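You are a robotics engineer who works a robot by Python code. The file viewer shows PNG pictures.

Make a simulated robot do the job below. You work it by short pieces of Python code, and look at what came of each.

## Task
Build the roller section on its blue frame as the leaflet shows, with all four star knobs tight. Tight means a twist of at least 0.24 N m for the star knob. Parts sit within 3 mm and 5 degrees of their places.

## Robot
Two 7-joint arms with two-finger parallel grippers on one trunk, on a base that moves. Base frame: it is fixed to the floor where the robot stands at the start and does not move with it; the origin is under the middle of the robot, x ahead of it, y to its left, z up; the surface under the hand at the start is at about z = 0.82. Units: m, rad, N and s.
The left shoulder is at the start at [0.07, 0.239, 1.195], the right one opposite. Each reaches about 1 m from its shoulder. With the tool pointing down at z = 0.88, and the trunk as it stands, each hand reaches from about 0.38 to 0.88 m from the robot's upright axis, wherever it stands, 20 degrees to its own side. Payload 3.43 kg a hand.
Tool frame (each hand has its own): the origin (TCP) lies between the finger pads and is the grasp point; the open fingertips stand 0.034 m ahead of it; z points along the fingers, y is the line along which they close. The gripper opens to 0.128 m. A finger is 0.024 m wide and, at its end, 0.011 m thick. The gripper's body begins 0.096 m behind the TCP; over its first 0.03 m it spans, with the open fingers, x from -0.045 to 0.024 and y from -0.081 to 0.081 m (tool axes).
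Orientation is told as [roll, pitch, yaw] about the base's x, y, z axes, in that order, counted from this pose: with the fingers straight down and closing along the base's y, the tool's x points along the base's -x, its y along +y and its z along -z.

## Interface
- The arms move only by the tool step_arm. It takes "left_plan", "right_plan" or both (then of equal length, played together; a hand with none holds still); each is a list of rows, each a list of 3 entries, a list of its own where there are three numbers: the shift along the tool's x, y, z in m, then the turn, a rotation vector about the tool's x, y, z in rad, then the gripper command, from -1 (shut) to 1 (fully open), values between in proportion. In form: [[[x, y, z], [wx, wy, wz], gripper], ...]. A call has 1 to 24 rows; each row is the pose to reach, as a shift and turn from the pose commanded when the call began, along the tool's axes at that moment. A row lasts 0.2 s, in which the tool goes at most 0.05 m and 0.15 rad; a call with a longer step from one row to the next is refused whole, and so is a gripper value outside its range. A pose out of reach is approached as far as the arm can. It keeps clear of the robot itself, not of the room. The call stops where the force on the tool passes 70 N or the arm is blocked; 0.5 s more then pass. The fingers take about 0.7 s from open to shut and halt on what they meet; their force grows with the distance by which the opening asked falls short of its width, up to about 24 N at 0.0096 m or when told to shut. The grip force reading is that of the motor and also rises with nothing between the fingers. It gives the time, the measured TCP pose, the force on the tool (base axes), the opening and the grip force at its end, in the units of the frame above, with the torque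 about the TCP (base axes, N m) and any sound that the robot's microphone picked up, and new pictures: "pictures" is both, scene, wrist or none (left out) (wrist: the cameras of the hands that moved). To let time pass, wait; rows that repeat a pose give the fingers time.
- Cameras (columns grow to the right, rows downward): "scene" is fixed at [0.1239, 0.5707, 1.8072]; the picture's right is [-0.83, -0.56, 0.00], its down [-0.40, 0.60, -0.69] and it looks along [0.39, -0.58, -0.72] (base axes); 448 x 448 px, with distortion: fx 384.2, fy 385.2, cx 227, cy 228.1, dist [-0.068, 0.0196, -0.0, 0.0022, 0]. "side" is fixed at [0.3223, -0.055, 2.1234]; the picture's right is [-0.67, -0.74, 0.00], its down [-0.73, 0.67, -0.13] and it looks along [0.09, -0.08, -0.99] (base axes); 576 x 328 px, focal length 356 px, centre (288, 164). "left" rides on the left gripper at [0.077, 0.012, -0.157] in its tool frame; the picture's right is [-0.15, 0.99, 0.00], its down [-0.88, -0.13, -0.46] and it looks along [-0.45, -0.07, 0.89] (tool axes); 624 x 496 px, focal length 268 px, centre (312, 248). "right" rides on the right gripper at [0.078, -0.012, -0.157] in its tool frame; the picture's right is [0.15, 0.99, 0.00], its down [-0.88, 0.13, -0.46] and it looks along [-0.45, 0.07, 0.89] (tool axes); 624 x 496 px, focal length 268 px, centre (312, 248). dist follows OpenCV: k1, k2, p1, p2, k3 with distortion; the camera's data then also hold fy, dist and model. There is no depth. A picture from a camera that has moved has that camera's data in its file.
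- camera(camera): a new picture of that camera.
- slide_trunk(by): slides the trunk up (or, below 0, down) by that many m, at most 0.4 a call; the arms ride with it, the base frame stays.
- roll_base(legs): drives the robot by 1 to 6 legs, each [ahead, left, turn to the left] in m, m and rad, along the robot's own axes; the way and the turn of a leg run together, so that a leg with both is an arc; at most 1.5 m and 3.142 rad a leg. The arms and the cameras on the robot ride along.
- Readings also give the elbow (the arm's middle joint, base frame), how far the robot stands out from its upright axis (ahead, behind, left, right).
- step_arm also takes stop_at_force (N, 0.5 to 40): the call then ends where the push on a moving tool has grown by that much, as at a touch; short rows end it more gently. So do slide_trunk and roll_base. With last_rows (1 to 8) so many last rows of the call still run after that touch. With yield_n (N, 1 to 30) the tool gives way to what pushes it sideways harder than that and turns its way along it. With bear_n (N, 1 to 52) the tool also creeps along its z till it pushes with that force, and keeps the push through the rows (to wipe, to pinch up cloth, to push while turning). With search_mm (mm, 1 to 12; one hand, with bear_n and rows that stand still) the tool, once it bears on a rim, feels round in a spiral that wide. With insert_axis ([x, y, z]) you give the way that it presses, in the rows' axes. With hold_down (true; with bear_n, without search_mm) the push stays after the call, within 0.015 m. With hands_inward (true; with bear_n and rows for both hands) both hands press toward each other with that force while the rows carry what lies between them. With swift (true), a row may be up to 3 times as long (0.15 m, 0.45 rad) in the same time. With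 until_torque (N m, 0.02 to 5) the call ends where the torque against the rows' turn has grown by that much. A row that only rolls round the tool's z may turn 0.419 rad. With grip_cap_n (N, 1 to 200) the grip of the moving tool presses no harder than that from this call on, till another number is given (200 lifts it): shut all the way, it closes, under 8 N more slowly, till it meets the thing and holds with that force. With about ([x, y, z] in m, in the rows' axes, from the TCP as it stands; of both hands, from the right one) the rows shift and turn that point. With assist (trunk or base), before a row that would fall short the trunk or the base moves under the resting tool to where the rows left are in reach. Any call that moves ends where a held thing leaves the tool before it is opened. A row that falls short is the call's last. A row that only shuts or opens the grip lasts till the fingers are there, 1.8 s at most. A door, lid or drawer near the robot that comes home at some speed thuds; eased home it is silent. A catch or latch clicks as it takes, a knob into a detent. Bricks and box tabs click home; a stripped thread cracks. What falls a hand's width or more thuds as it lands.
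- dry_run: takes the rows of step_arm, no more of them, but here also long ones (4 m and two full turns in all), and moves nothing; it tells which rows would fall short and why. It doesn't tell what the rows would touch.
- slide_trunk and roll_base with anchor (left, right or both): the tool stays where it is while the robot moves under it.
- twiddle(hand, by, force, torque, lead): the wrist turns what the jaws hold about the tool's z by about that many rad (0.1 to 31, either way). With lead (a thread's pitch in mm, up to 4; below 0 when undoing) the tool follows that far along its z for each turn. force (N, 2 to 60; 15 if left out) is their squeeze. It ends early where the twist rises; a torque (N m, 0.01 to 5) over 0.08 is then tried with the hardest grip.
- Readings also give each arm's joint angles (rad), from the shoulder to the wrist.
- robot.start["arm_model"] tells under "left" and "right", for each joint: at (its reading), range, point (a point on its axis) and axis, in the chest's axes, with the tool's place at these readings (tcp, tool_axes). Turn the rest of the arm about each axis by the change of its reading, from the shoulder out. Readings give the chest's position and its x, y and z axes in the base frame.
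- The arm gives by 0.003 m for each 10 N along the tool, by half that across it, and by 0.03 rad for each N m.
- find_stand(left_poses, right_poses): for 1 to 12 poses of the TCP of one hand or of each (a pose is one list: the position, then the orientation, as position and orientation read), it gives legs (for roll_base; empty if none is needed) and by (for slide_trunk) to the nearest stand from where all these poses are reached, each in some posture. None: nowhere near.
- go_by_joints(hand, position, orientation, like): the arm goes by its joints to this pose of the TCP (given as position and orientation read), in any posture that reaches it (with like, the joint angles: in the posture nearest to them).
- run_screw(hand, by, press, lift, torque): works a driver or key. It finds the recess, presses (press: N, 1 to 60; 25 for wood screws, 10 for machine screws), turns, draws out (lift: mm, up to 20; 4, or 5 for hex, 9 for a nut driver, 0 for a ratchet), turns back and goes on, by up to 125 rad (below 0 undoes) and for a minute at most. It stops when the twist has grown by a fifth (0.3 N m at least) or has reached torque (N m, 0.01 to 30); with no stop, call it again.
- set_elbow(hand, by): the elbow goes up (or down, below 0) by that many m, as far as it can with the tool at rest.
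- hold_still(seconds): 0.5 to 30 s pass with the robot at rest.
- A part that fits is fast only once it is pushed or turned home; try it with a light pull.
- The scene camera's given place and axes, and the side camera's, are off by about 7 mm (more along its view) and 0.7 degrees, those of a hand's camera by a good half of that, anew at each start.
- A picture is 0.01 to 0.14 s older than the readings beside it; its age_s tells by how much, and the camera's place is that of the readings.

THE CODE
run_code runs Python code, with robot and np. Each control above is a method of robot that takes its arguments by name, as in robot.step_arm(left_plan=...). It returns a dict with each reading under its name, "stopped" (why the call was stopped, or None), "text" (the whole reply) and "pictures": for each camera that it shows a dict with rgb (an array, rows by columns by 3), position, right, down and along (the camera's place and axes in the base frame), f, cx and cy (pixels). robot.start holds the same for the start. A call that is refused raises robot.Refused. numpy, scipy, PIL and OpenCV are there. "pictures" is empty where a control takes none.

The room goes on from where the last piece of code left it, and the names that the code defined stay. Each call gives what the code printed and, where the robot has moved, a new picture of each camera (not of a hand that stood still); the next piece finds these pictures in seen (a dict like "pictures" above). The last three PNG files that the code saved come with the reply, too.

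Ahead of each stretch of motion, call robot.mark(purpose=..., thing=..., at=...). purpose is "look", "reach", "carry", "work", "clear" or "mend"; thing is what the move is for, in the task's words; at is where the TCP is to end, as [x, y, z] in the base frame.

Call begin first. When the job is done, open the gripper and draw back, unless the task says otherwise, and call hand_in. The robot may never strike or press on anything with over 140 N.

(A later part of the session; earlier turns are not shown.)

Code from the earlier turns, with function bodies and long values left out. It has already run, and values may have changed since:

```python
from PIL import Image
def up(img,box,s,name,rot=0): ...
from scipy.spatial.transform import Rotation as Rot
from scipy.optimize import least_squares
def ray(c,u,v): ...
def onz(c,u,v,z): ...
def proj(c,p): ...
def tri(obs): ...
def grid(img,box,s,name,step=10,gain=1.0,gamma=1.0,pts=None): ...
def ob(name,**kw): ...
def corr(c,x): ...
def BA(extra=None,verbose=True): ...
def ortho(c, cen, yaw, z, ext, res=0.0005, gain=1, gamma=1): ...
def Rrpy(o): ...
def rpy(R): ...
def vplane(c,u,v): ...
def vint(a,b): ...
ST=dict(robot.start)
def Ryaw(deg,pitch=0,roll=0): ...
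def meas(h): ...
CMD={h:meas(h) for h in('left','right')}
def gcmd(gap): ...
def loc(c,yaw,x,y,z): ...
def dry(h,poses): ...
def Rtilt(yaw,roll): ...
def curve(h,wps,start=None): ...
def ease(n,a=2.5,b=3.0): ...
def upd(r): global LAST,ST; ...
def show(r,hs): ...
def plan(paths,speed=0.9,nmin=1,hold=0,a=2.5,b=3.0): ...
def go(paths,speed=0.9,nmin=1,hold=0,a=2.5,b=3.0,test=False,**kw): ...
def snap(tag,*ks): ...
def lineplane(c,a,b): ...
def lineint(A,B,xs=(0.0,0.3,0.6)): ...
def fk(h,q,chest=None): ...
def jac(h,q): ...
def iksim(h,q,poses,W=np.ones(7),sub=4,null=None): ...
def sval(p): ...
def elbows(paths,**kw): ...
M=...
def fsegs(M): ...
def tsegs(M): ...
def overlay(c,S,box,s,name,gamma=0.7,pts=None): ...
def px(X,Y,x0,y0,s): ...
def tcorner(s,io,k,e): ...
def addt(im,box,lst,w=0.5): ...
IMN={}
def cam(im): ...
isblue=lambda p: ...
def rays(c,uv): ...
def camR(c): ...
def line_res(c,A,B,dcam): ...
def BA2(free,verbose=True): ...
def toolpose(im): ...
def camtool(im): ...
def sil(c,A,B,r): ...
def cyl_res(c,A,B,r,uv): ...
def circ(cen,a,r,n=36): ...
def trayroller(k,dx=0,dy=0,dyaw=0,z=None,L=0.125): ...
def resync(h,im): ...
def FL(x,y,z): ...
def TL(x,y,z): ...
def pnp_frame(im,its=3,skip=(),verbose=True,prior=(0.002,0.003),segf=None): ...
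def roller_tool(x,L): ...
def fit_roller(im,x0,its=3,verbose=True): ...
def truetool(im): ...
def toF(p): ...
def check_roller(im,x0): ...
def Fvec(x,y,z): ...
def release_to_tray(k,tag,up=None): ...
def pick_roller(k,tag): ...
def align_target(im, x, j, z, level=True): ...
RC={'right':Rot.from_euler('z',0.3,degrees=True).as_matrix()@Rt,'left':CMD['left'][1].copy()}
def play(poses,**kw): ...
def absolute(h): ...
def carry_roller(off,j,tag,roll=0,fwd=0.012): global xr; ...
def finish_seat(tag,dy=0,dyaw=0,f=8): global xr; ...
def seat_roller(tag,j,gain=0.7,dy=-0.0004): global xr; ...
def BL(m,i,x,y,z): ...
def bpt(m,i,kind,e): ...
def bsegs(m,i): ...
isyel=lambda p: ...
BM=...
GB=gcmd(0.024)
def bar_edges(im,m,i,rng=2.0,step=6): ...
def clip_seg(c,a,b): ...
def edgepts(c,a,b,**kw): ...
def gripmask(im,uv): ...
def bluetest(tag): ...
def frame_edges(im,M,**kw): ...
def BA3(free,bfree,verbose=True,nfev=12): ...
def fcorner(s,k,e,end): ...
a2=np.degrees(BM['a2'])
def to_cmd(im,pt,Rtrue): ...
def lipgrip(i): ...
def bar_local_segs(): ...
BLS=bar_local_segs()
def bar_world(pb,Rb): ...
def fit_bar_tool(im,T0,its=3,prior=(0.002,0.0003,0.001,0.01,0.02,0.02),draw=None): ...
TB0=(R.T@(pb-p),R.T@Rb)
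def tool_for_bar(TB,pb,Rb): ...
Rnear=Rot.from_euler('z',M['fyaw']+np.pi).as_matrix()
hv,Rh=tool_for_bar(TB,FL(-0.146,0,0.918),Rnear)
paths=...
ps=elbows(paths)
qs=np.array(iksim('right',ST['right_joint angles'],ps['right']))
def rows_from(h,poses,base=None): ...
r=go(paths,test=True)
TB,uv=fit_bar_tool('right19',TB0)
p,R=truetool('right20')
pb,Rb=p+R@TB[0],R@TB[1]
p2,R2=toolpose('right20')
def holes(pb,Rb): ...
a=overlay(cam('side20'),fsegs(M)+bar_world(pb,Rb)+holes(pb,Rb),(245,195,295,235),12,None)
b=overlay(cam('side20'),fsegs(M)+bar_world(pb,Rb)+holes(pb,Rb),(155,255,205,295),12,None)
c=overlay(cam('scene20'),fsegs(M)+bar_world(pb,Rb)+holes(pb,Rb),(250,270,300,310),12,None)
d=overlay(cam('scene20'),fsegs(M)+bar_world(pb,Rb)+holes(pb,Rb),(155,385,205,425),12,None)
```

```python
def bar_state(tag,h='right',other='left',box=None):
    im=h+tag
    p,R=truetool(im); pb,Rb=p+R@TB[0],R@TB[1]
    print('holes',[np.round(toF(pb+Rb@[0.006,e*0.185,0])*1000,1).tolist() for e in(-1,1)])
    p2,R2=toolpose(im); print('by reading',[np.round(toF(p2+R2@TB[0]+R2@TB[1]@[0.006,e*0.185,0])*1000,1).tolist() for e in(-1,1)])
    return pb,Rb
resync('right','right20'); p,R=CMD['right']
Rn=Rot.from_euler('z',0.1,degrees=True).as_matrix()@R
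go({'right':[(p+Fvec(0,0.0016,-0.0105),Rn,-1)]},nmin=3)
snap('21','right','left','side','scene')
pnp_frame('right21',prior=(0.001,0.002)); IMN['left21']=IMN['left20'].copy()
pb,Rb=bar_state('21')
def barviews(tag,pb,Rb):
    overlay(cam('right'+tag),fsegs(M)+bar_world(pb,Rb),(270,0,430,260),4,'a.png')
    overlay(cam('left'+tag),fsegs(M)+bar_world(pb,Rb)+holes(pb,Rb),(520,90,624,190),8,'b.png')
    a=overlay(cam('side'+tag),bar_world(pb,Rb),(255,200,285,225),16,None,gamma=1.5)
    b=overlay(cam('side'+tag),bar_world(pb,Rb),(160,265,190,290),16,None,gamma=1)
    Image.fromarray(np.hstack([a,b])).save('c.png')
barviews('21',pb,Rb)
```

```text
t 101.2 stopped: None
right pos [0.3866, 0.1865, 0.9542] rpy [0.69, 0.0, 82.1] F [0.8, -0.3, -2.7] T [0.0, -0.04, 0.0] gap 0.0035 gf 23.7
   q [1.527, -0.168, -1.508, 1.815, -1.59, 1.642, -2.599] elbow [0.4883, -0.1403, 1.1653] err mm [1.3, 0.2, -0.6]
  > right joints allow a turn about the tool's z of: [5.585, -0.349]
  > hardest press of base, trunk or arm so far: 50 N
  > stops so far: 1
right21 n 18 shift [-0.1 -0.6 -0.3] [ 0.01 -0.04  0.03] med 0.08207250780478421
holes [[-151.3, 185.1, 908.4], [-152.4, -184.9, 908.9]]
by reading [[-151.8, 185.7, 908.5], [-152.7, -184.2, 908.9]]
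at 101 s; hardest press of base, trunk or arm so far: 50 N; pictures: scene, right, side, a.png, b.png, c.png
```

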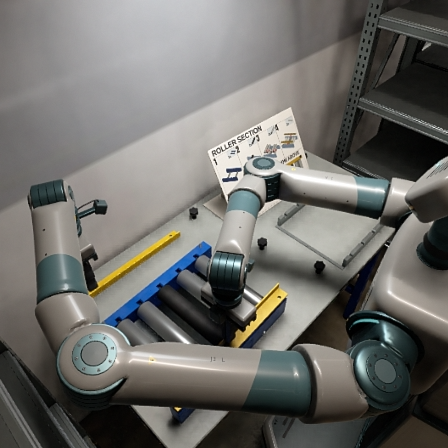

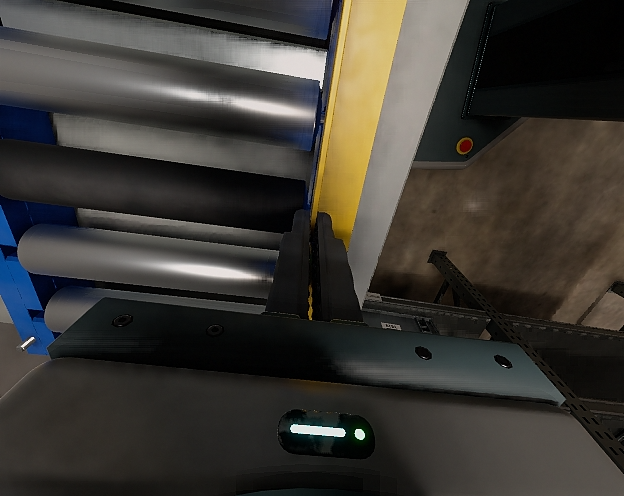

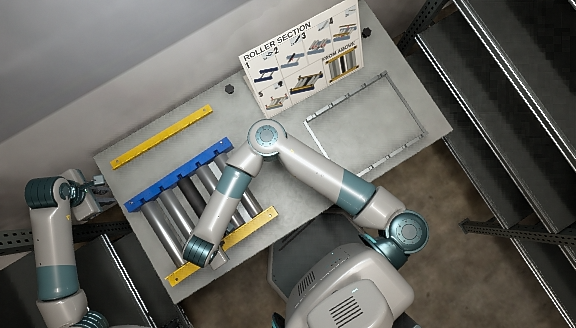

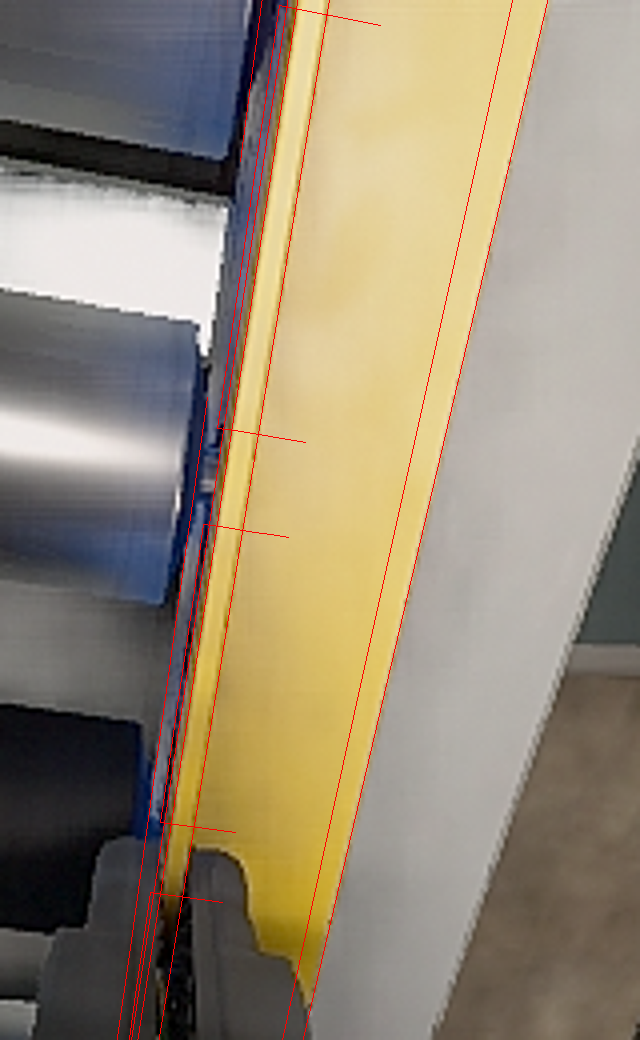

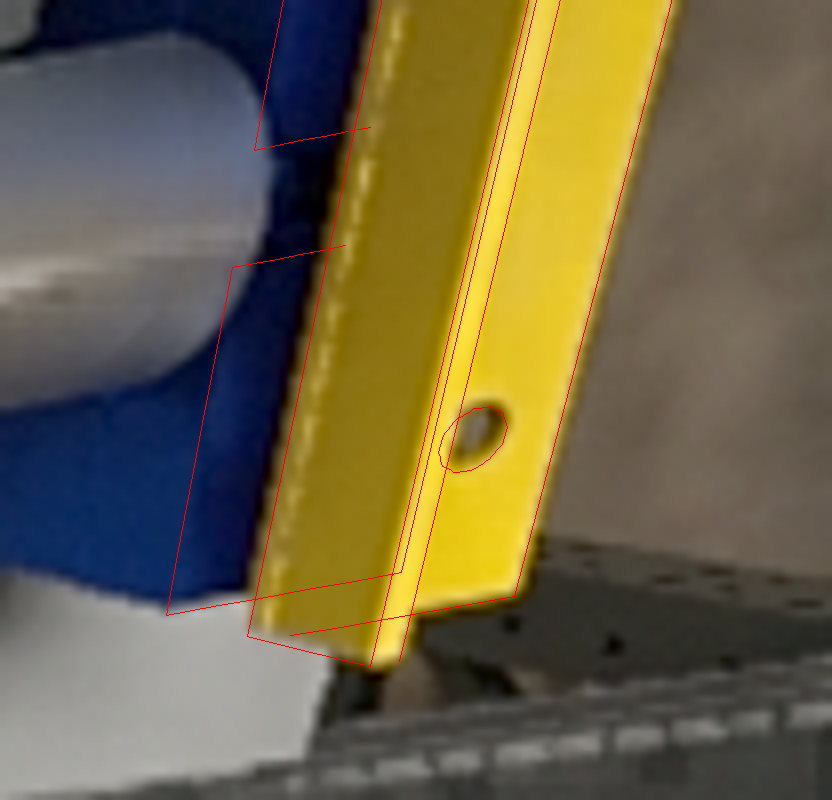

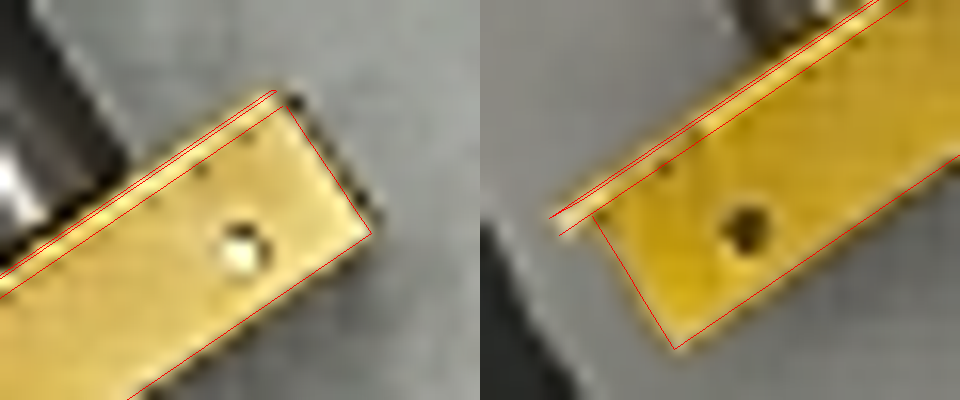

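```python
resync('right','right21'); p,R=CMD['right']
Rn=Rot.from_euler('z',0.15,degrees=True).as_matrix()@R
play({'right':[(p+Fvec(-0.0002,0,-0.003*k),Rn,-1) for k in range(1,5)]},stop_at_force=5)
snap('22','right','left','side','scene')
pnp_frame('right22',prior=(0.001,0.002)); IMN['left22']=IMN['left20'].copy()
pb,Rb=bar_state('22'); barviews('22',pb,Rb)
```

```text
t 102.5 stopped: None
right pos [0.3875, 0.1869, 0.9413] rpy [0.8, 0.23, 82.56] F [0.0, -0.1, -2.8] T [-0.03, 0.01, -0.07] gap 0.0035 gf 24.4
   q [1.511, -0.169, -1.527, 1.81, -1.607, 1.63, -2.609] elbow [0.4856, -0.1371, 1.16] err mm [1.7, -0.2, -1.4]
  > right joints allow a turn about the tool's z of: [5.585, -0.349]
  > hardest press of base, trunk or arm so far: 50 N
  > stops so far: 1
right22 n 5 shift [ 0.  -0.3  0. ] [0.01 0.   0.01] med 0.2763878801999644
holes [[-153.4, 185.4, 896.4], [-151.4, -184.6, 897.5]]
by reading [[-153.4, 185.7, 896.6], [-151.4, -184.3, 897.7]]
at 102 s; hardest press of base, trunk or arm so far: 50 N; pictures: scene, right, side, a.png, b.png, c.png
```

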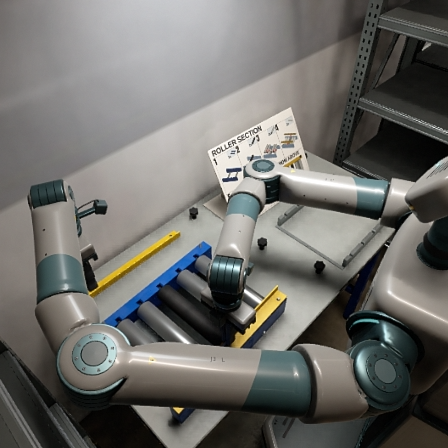

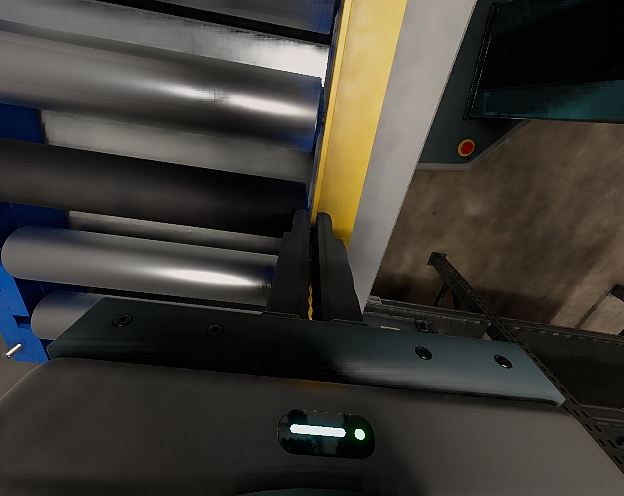

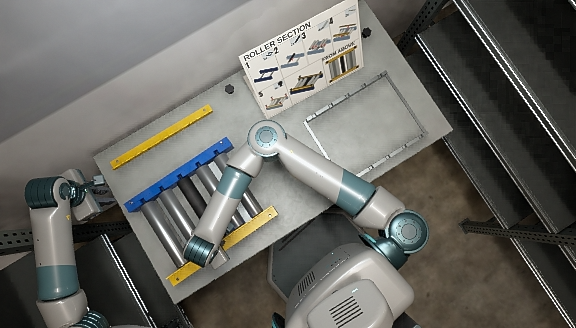

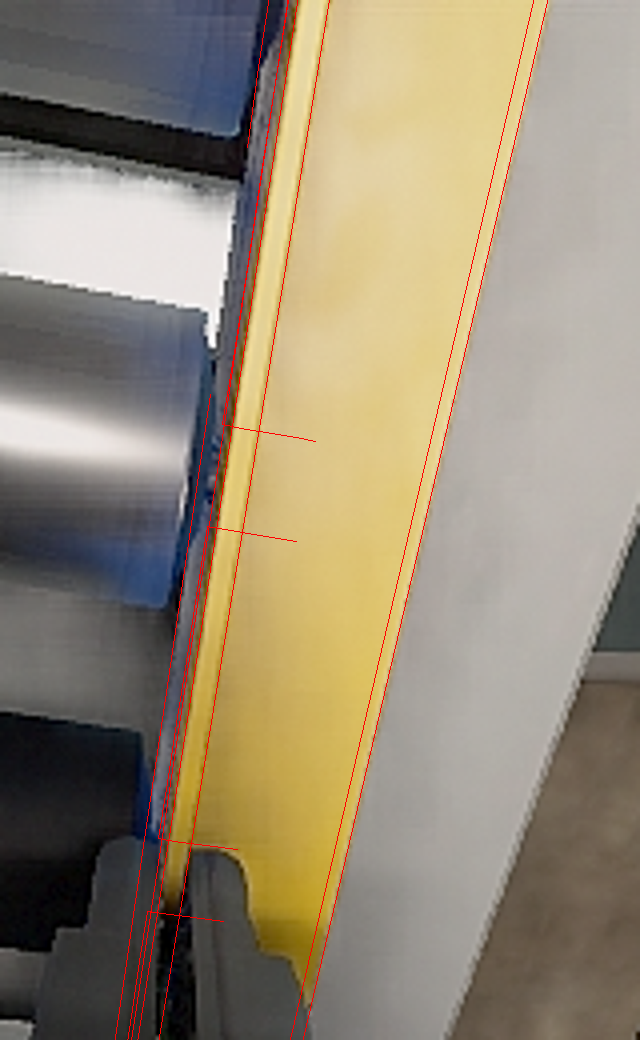

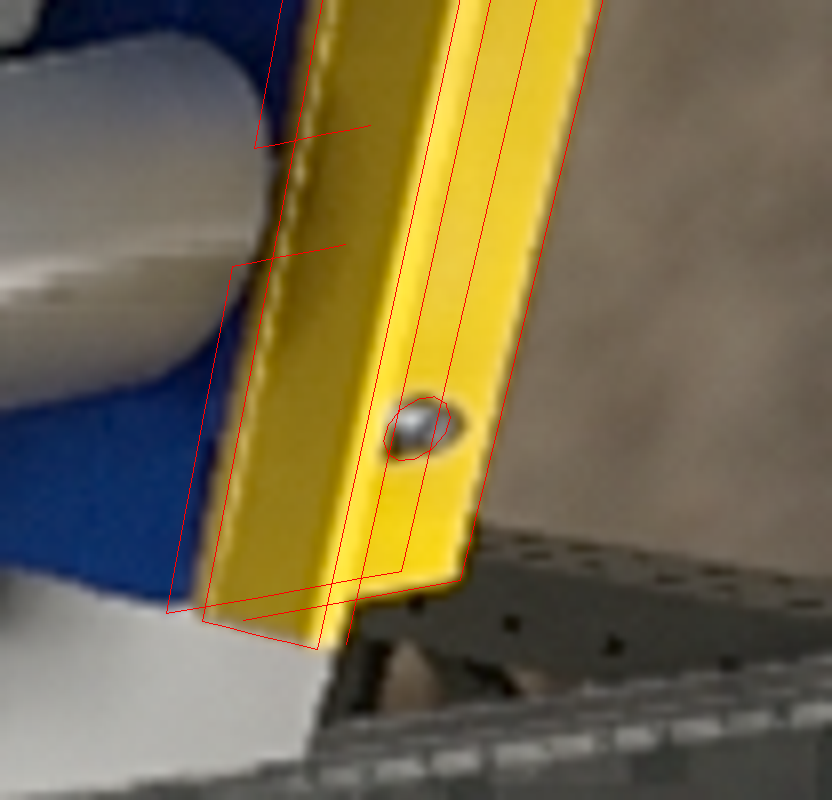

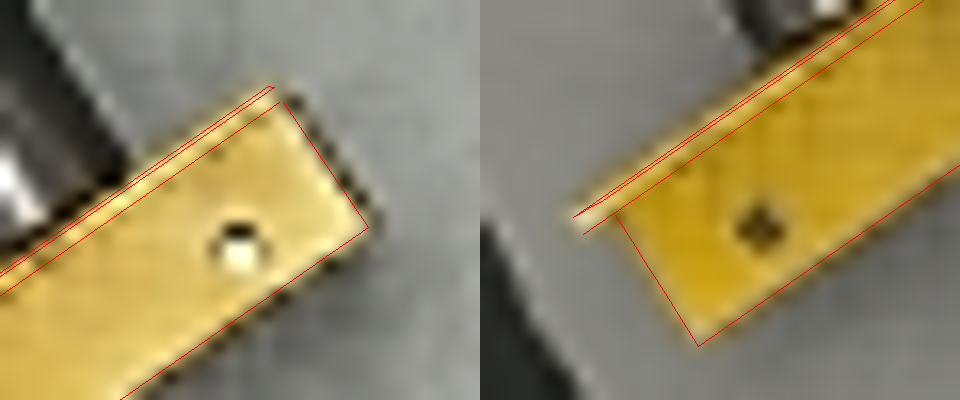

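```python
resync('right','right22'); p,R=CMD['right']
Rn=Rot.from_euler('z',-0.15,degrees=True).as_matrix()@R
play({'right':[(p+Fvec(0,0,-0.0025*k),Rn,-1) for k in range(1,4)]},stop_at_force=4)
snap('23','right','left','side','scene')
IMN['left23']=IMN['left20'].copy()
pb,Rb=bar_state('23')
def tx(p): return p[0]*0.983-p[1]*0.182
for im,uv in(('side1',(93.5,218.5)),('side1',(116.5,203.5)),('left1',(375,208.5)),('left2',(350,190)),('right2',(165,213))):
    q=onz(cam(im),*uv,0); print(im,np.round(q,3),round(tx(q),3))
overlay(cam('left23'),fsegs(M)+bar_world(pb,Rb)+holes(pb,Rb),(520,90,624,190),8,'a.png')
grid(cam('side2')['rgb'],(215,0,385,125),7,'b.png')
grid(cam('scene2')['rgb'],(180,95,325,240),7,'c.png')
```

```text
t 103.7 stopped: stopped in row 3 (right hand): the force on the tool changed by as much as was asked; the commanded pose now lies on the row's line, as far along as the tool got
right pos [0.3871, 0.1869, 0.9384] rpy [0.8, 0.11, 82.56] F [-0.3, 0.3, -2.3] T [0.0, -0.03, -0.01] gap 0.0035 gf 24.0
   q [1.508, -0.168, -1.532, 1.81, -1.613, 1.627, -2.609] elbow [0.4872, -0.1353, 1.1602] err mm [0.0, 0.0, 0.0]
  > right joints allow a turn about the tool's z of: [5.585, -0.349]
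  > hardest press of base, trunk or arm so far: 50 N
  > stops so far: 1
  > stopped in row 3 (right hand): the force on the tool changed by as much as was asked; the commanded pose now lies on the row's line, as far along as the tool got
holes [[-153.1, 186.6, 893.3], [-150.7, -183.4, 893.6]]
by reading [[-153.1, 186.6, 893.3], [-150.7, -183.4, 893.6]]
side1 [1.03  0.836 0.   ] 0.86
side1 [1.008 0.68  0.   ] 0.867
left1 [0.989 0.574 0.   ] 0.867
left2 [0.987 0.54  0.   ] 0.872
right2 [ 0.619 -1.297  0.   ] 0.845
at 104 s; hardest press of base, trunk or arm so far: 50 N; pictures: scene, right, side, a.png, b.png, c.png
```

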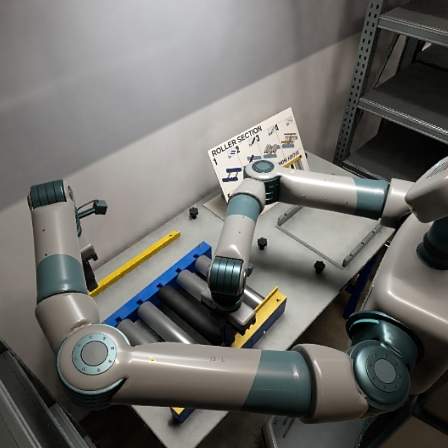

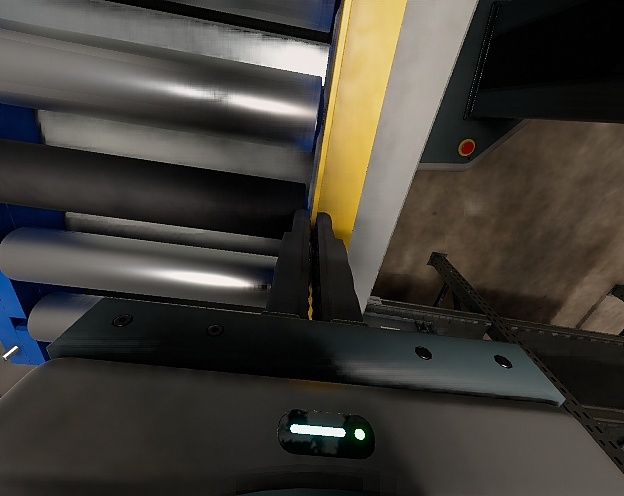

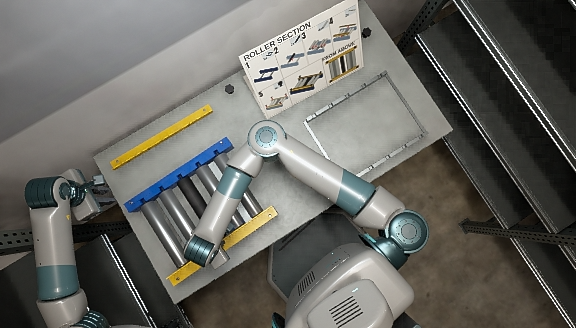

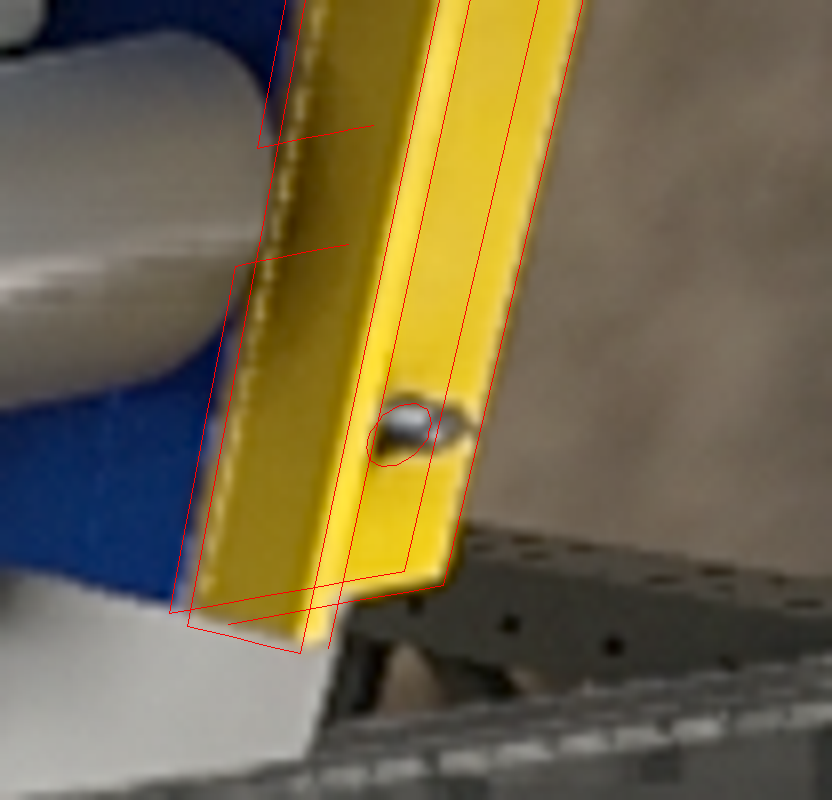

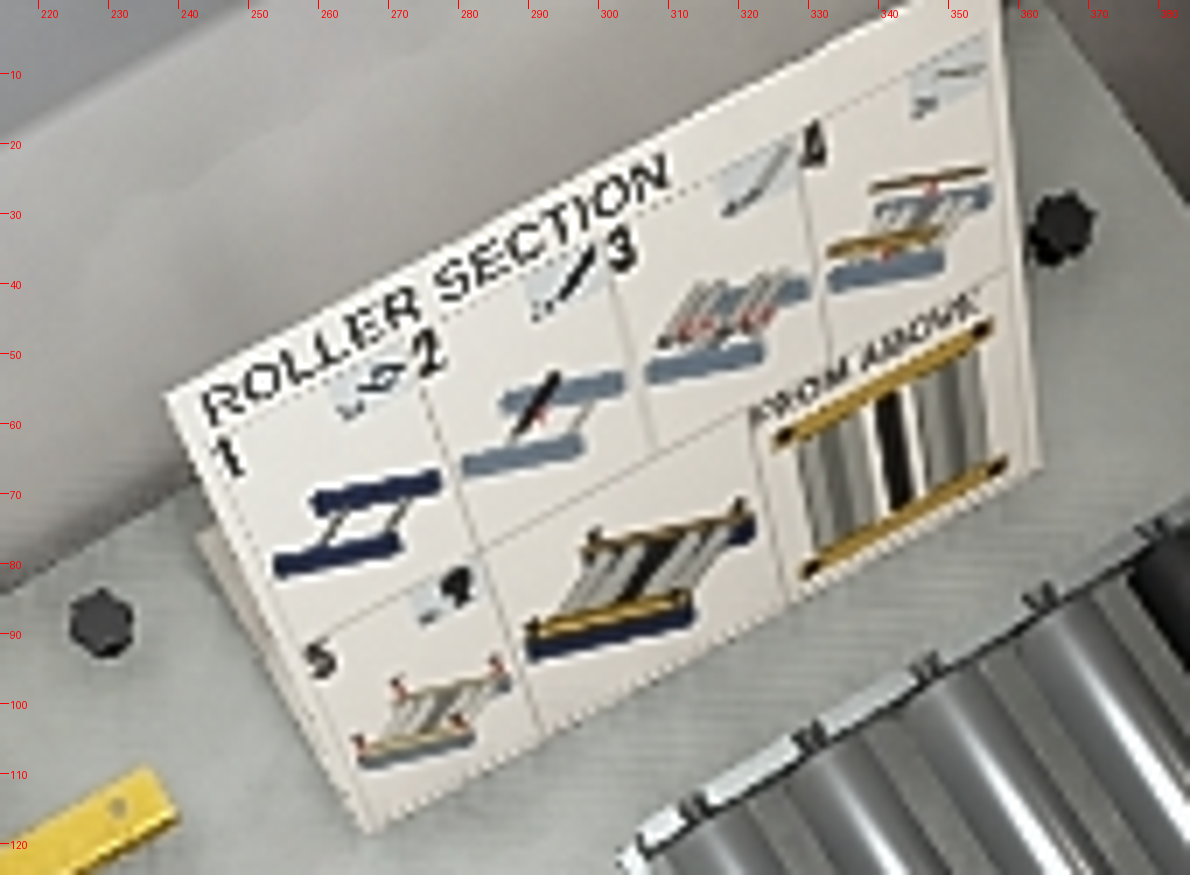

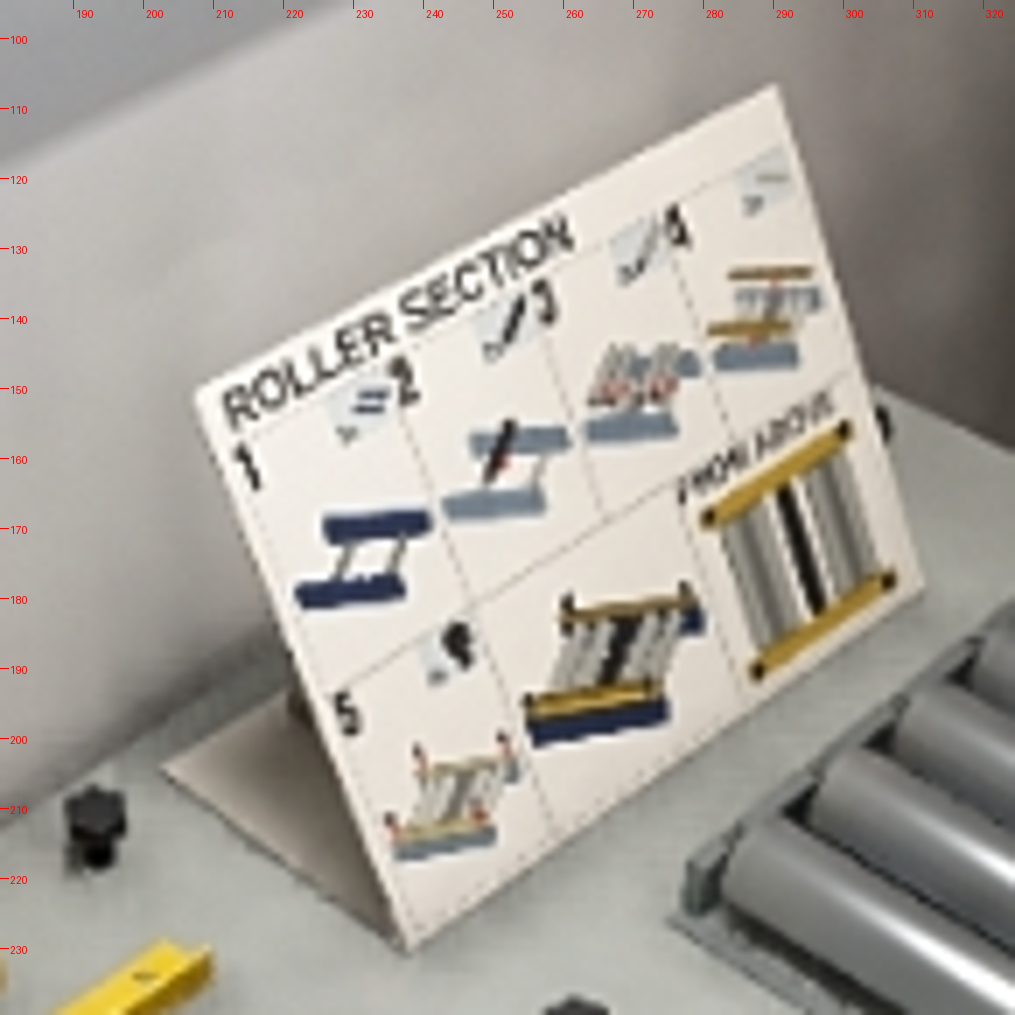

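```python
ct=camtool('right20')
for uv in((103,297),(515,342),(48,347),(565,397),(50,358),(560,407)):
    o,d=ray(ct,*uv); print(uv,'z=-0.096:',np.round(o+d*(-0.096-o[2])/d[2],4),' x=0.024:',np.round(o+d*(0.024-o[0])/d[0],4))
grid(cam('left2')['rgb'],(280,60,420,290),4,'a.png',gamma=0.6)
grid(cam('left1')['rgb'],(40,150,460,345),3,'b.png',gamma=0.7)
grid(cam('scene17')['rgb'],(110,160,200,270),9,'c.png',gamma=0.7)
```

```text
(103, 297) z=-0.096: [ 0.0255 -0.0615 -0.096 ]  x=0.024: [ 0.024  -0.0629 -0.0943]
(515, 342) z=-0.096: [ 0.0259  0.0588 -0.096 ]  x=0.024: [ 0.024   0.0614 -0.0939]
(48, 347) z=-0.096: [ 0.0032 -0.0821 -0.096 ]  x=0.024: [ 0.024  -0.0628 -0.1123]
(565, 397) z=-0.096: [ 0.0037  0.089  -0.096 ]  x=0.024: [ 0.024  0.062 -0.112]
(50, 358) z=-0.096: [-0.0018 -0.083  -0.096 ]  x=0.024: [ 0.024  -0.0602 -0.1149]
(560, 407) z=-0.096: [-0.0018  0.0905 -0.096 ]  x=0.024: [ 0.024  0.058 -0.115]
at 104 s; hardest press of base, trunk or arm so far: 50 N; pictures: a.png, b.png, c.png
```

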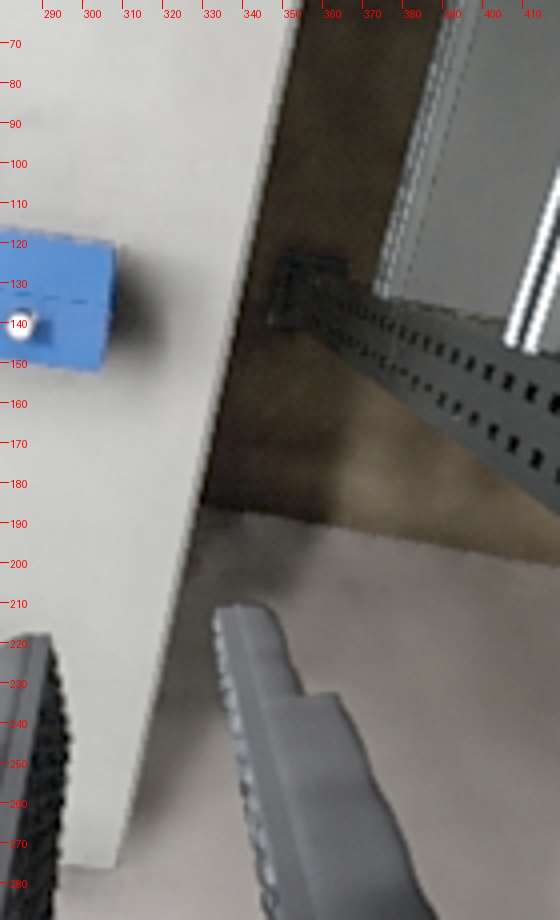

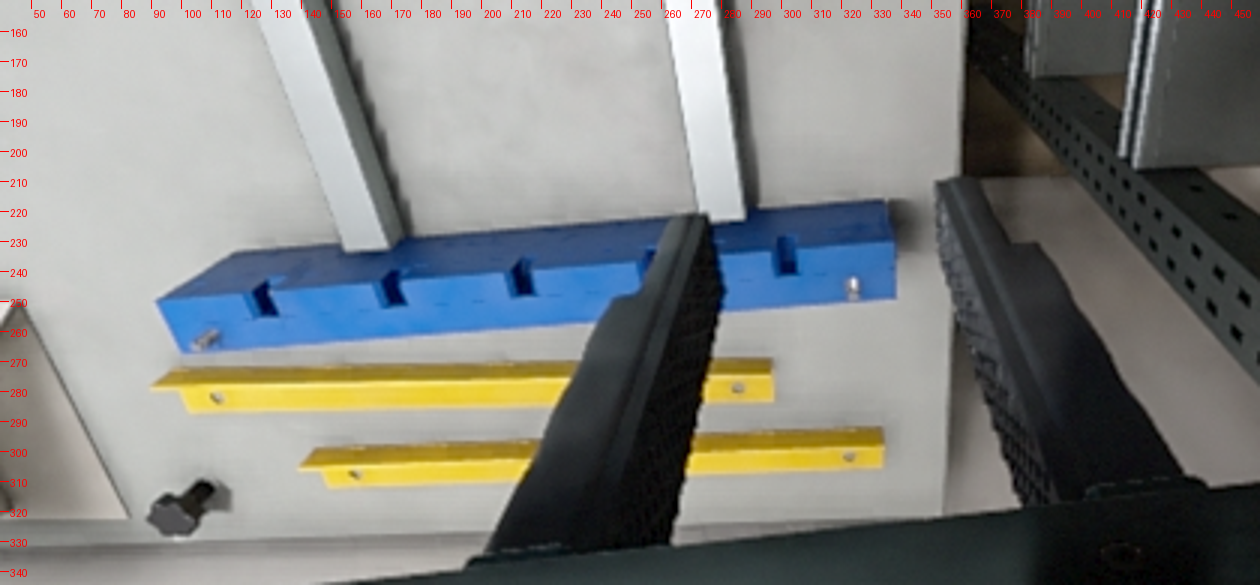

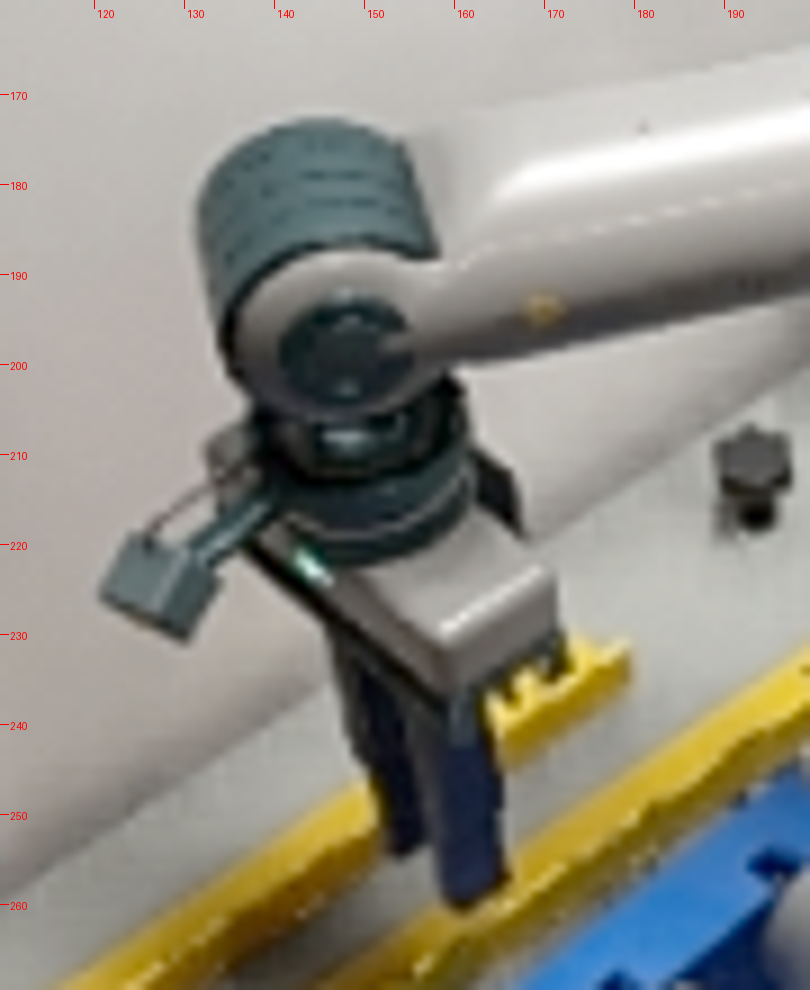

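```python
for im,uv in(('left2',(362,189.7)),('left2',(415,199.8)),('left1',(385,208.3)),('left1',(500,203))):
    q=onz(cam(im),*uv,0); print(im,np.round(q,3),round(tx(q),3))
resync('right','right23'); absolute('right'); resync('left','left23'); absolute('left')
p,R=CMD['right']
Rb2=Ryaw(a2+90); g2=lipgrip(2); hv2=g2+[0,0,0.05]
wait=np.array([0.66,-0.14,1.02])
paths={'right':[(p+[0,0,0.04],R,GB),(p+[0.04,-0.05,0.075],Ryaw(65),GB),(wait,Ryaw(-10.5),gcmd(0.05))],
       'left':[([0.775,0.17,1.0],Rb2,GB),(hv2,Rb2,GB)]}
elbows(paths)
r=go(paths,test=True)
if 'every row' in r['text']:
    robot.mark(purpose='clear',thing='yellow bar',at=(p+[0,0,0.05]).tolist())
    play({'right':[(p,R,GB)]})
    robot.mark(purpose='reach',thing='second yellow bar',at=g2.tolist())
    go(paths,speed=0.9)
    snap('24','right','left','side','scene')
    for h in('left','right'): print(toolpose(h+'24')[0],np.degrees(rpy(toolpose(h+'24')[1])))
    overlay(cam('right24'),fsegs(M)+bsegs(BM,2),(0,0,624,400),2,'a.png')
    overlay(cam('left24'),fsegs(M)+bsegs(BM,2),(0,0,624,400),2,'b.png')
```

```text
left2 [0.986 0.596 0.   ] 0.861
left2 [1.035 0.852 0.   ] 0.863
left1 [0.999 0.623 0.   ] 0.868
left1 [1.099 1.188 0.   ] 0.864
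right elbow s [-0.044, -0.043, -0.055, -0.084, -0.111, -0.137, -0.164, -0.19, -0.216, -0.24, -0.262, -0.282, -0.3, -0.311, -0.317, -0.319] end [ 0.463 -0.41   1.204] q [ 1.61  0.49 -1.44  1.52 -1.54  1.72 -1.92]
left elbow s [0.551, 0.543, 0.53, 0.516, 0.502, 0.488, 0.472, 0.457, 0.44, 0.423, 0.407, 0.39, 0.372, 0.357, 0.347, 0.343] end [0.501 0.256 1.175] q [ 1.56  0.11 -1.72  0.63 -1.46  1.48 -1.24]
16 rows every row is in reach
t 104.5 stopped: None
right pos [0.3862, 0.1884, 0.9394] rpy [0.29, -0.34, 82.56] F [0.1, 0.0, -0.4] T [0.02, -0.01, -0.02] gap 0.0235 gf 0.1
   q [1.508, -0.168, -1.534, 1.819, -1.62, 1.625, -2.602] elbow [0.4871, -0.1371, 1.1594] err mm [-0.3, 0.3, -0.0]
  > right joints allow a turn about the tool's z of: [5.585, -0.349]
  > hardest press of base, trunk or arm so far: 50 N
  > stops so far: 1
t 109.0 stopped: None
right pos [0.6619, -0.1419, 1.0169] rpy [-0.17, 0.17, -10.49] F [0.1, -0.5, -0.6] T [-0.01, 0.03, 0.0] gap 0.0486 gf 0.1
   q [1.607, 0.485, -1.429, 1.538, -1.546, 1.731, -1.906] elbow [0.4612, -0.4143, 1.2043] err mm [1.9, -1.9, -3.1]
left pos [0.8087, 0.1189, 0.915] rpy [-0.06, 0.06, 79.76] F [-1.2, 0.4, 0.2] T [-0.02, 0.02, 0.0] gap 0.0243 gf 0.0
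   q [1.571, 0.15, -1.695, 0.703, -1.477, 1.485, -1.197] elbow [0.5021, 0.2684, 1.1801] err mm [-0.8, -0.7, 2.8]
  > left joints allow a turn about the tool's z of: [1.745, -4.189]
  > right joints allow a turn about the tool's z of: [4.887, -1.047]
  > hardest press of base, trunk or arm so far: 50 N
  > stops so far: 1
[0.80988564 0.11957698 0.91437749] [-1.27895376e-01  3.61909704e-02  7.96031556e+01]
[ 0.66064727 -0.13979732  1.01656799] [ -0.07325586   0.08663661 -10.41913868]
at 109 s; hardest press of base, trunk or arm so far: 50 N; pictures: scene, right, left, side, a.png, b.png
```

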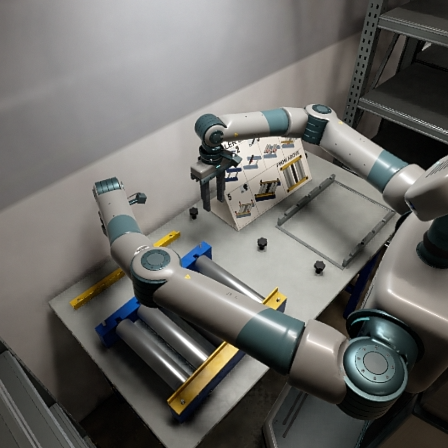

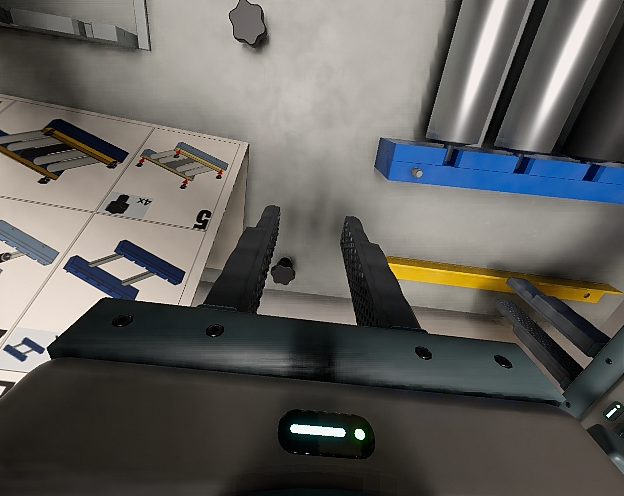

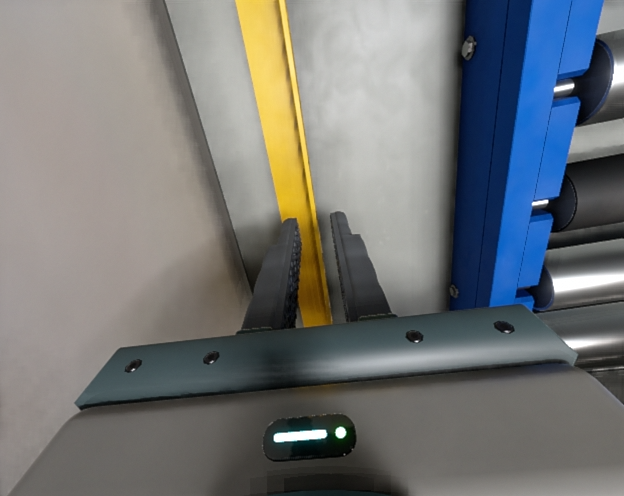

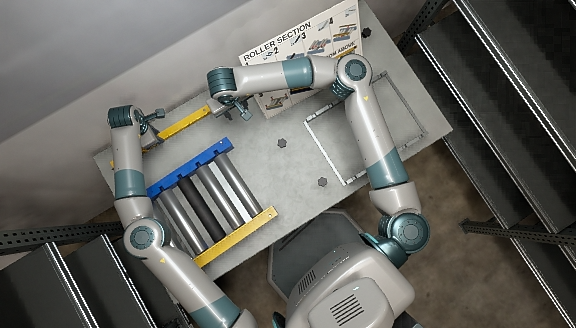

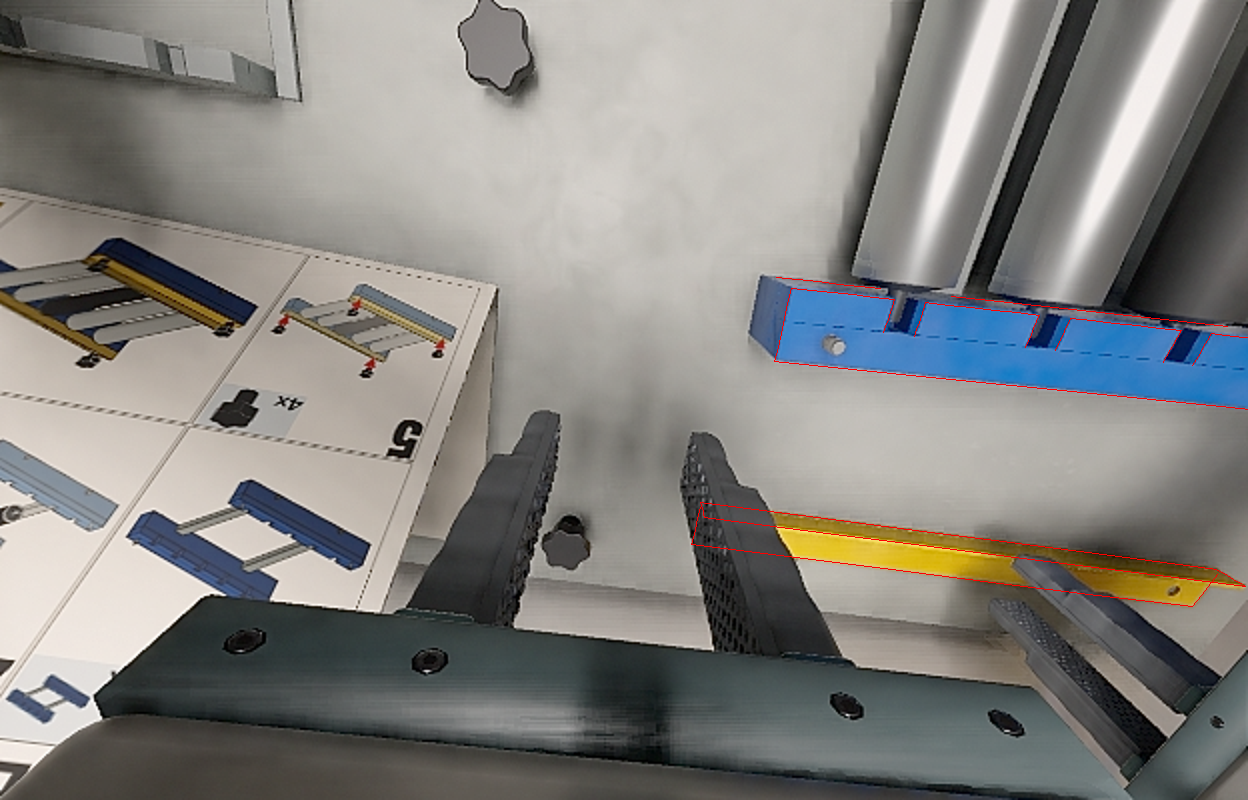

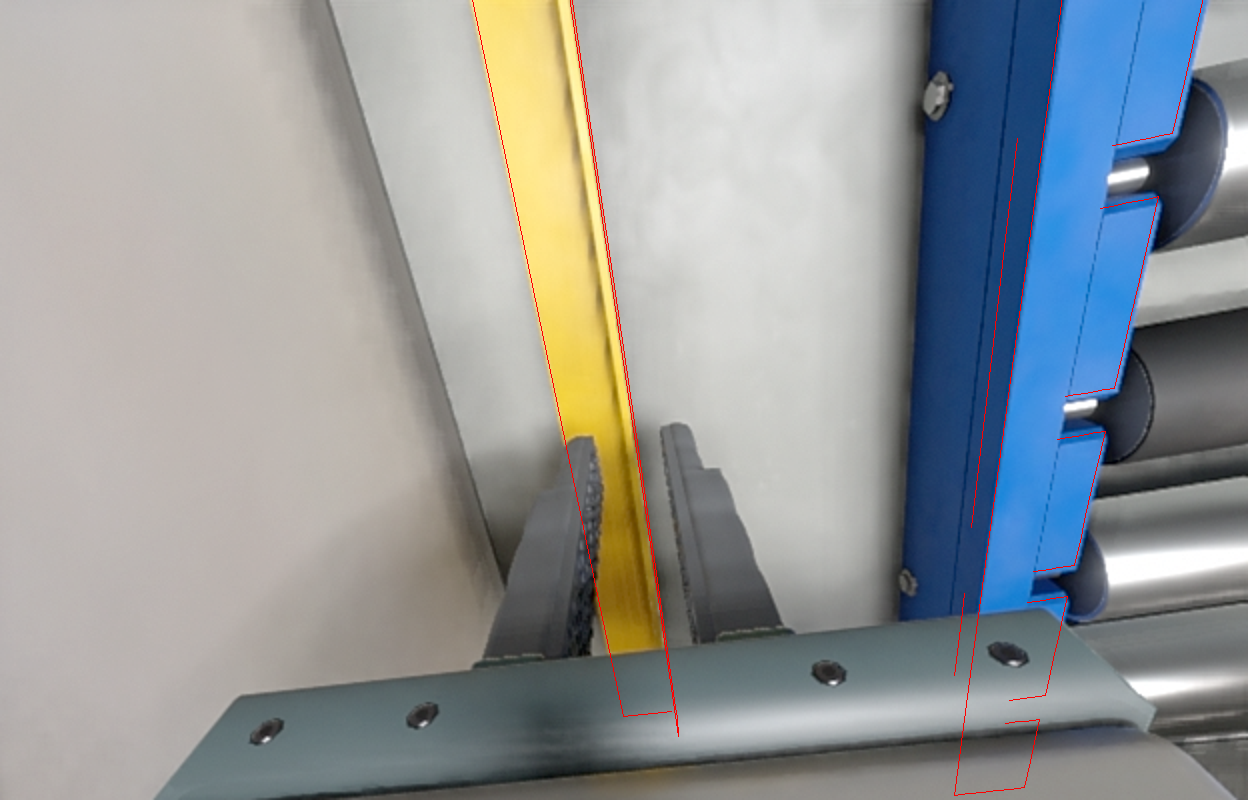

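```python
ctl=camtool('left24'); ctr=camtool('right24')
def onz_t(c,u,v,z): o,d=ray(c,u,v); return o+d*(z-o[2])/d[2]
a=onz_t(ctl,296.3,218,0.034);b=onz_t(ctl,330,213.3,0.034); print('left tips',np.round(a,4),np.round(b,4),'mid',(a+b)/2)
YBL=float((a[1]+b[1])/2)
pnp_frame('left24',prior=(0.001,0.002)); pnp_frame('right24',prior=(0.001,0.002))
g2=lipgrip(2)-Rb2@np.array([0,YBL,0])
resync('left','left24'); t,Rn=to_cmd('left24',g2,Rb2); print(t,np.degrees(rpy(Rn)))
r=go({'left':[(t+[0,0,0.02],Rn,GB),(t,Rn,GB)]},nmin=5)
snap('25','left'); IMN['left25']=IMN['left24'].copy(); pnp_frame('left25',prior=(0.001,0.002))
p,R=truetool('left25'); print('true-target mm',np.round((p-g2)*1000,1),np.degrees(rpy(R)))
if not r['stopped'] and np.abs(p-g2).max()<0.003:
    play({'left':[(t,Rn,-1)]}); snap('26','left','right')
    pb=np.array([BM['x2'],BM['y2'],BM['z0']]);Rb=Rot.from_euler('z',BM['a2']).as_matrix()
    TB0=(R.T@(pb-p),R.T@Rb); print(np.round(TB0[0]*1000,1))
    TB,uv=fit_bar_tool('left26',TB0,prior=(0.002,0.0001,0.0003,0.003,0.02,0.02)); print(np.round(TB[0]*1000,1))
    overlay(camtool('left26'),bar_world(*TB),(200,0,400,330),4,'b.png',pts=uv)
overlay(cam('left25'),fsegs(M)+bsegs(BM,2),(200,0,624,340),3,'a.png')
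```

```text
left tips [ 0.0108 -0.0121  0.034 ] [0.0109 0.0138 0.034 ] mid [0.01084692 0.00087369 0.034     ]
left24 n 58 shift [ 0.5 -1.9  0.9] [-0.03  0.03 -0.1 ] med 0.15293742456728013
right24 n 88 shift [-0.1  0.2  0.3] [-0.02 -0.04  0.04] med 0.1306204466187587
[0.81129251 0.12049791 0.86378031] [2.75435284e-02 2.93454056e-02 7.95907782e+01]
t 110.3 stopped: None
left pos [0.8102, 0.1215, 0.8631] rpy [0.0, 0.06, 79.76] F [-0.5, -0.1, -0.4] T [0.01, -0.05, 0.0] gap 0.0243 gf 0.1
   q [1.503, 0.127, -1.705, 0.646, -1.497, 1.424, -1.229] elbow [0.5002, 0.2572, 1.1491] err mm [-1.1, 1.0, -0.7]
  > left joints allow a turn about the tool's z of: [1.745, -4.189]
  > hardest press of base, trunk or arm so far: 50 N
  > stops so far: 1
left25 n 36 shift [-0.6 -0.5  0.3] [-0.04 -0.   -0.07] med 0.0766127908365778
true-target mm [ 0.6 -0.9 -0.1] [2.19706955e-02 1.06058549e-01 7.97374834e+01]
t 110.9 stopped: None
left pos [0.8103, 0.121, 0.8629] rpy [0.17, 0.11, 79.7] F [0.7, 0.2, 0.1] T [-0.01, 0.01, 0.01] gap 0.0035 gf 23.9
   q [1.501, 0.124, -1.705, 0.641, -1.497, 1.426, -1.232] elbow [0.499, 0.2615, 1.1504] err mm [-1.0, 0.5, -0.9]
  > left joints allow a turn about the tool's z of: [1.745, -4.189]
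  > hardest press of base, trunk or arm so far: 50 N
  > stops so far: 1
[ -0.8 -14.8  45.4]
bar in hand: change mm [ 0.6  0.  -0.1] deg [0.04 0.25 0.02] [24 10]
[ -0.8 -15.3  45.5]
at 111 s; hardest press of base, trunk or arm so far: 50 N; pictures: scene, left, side, b.png, a.png
```

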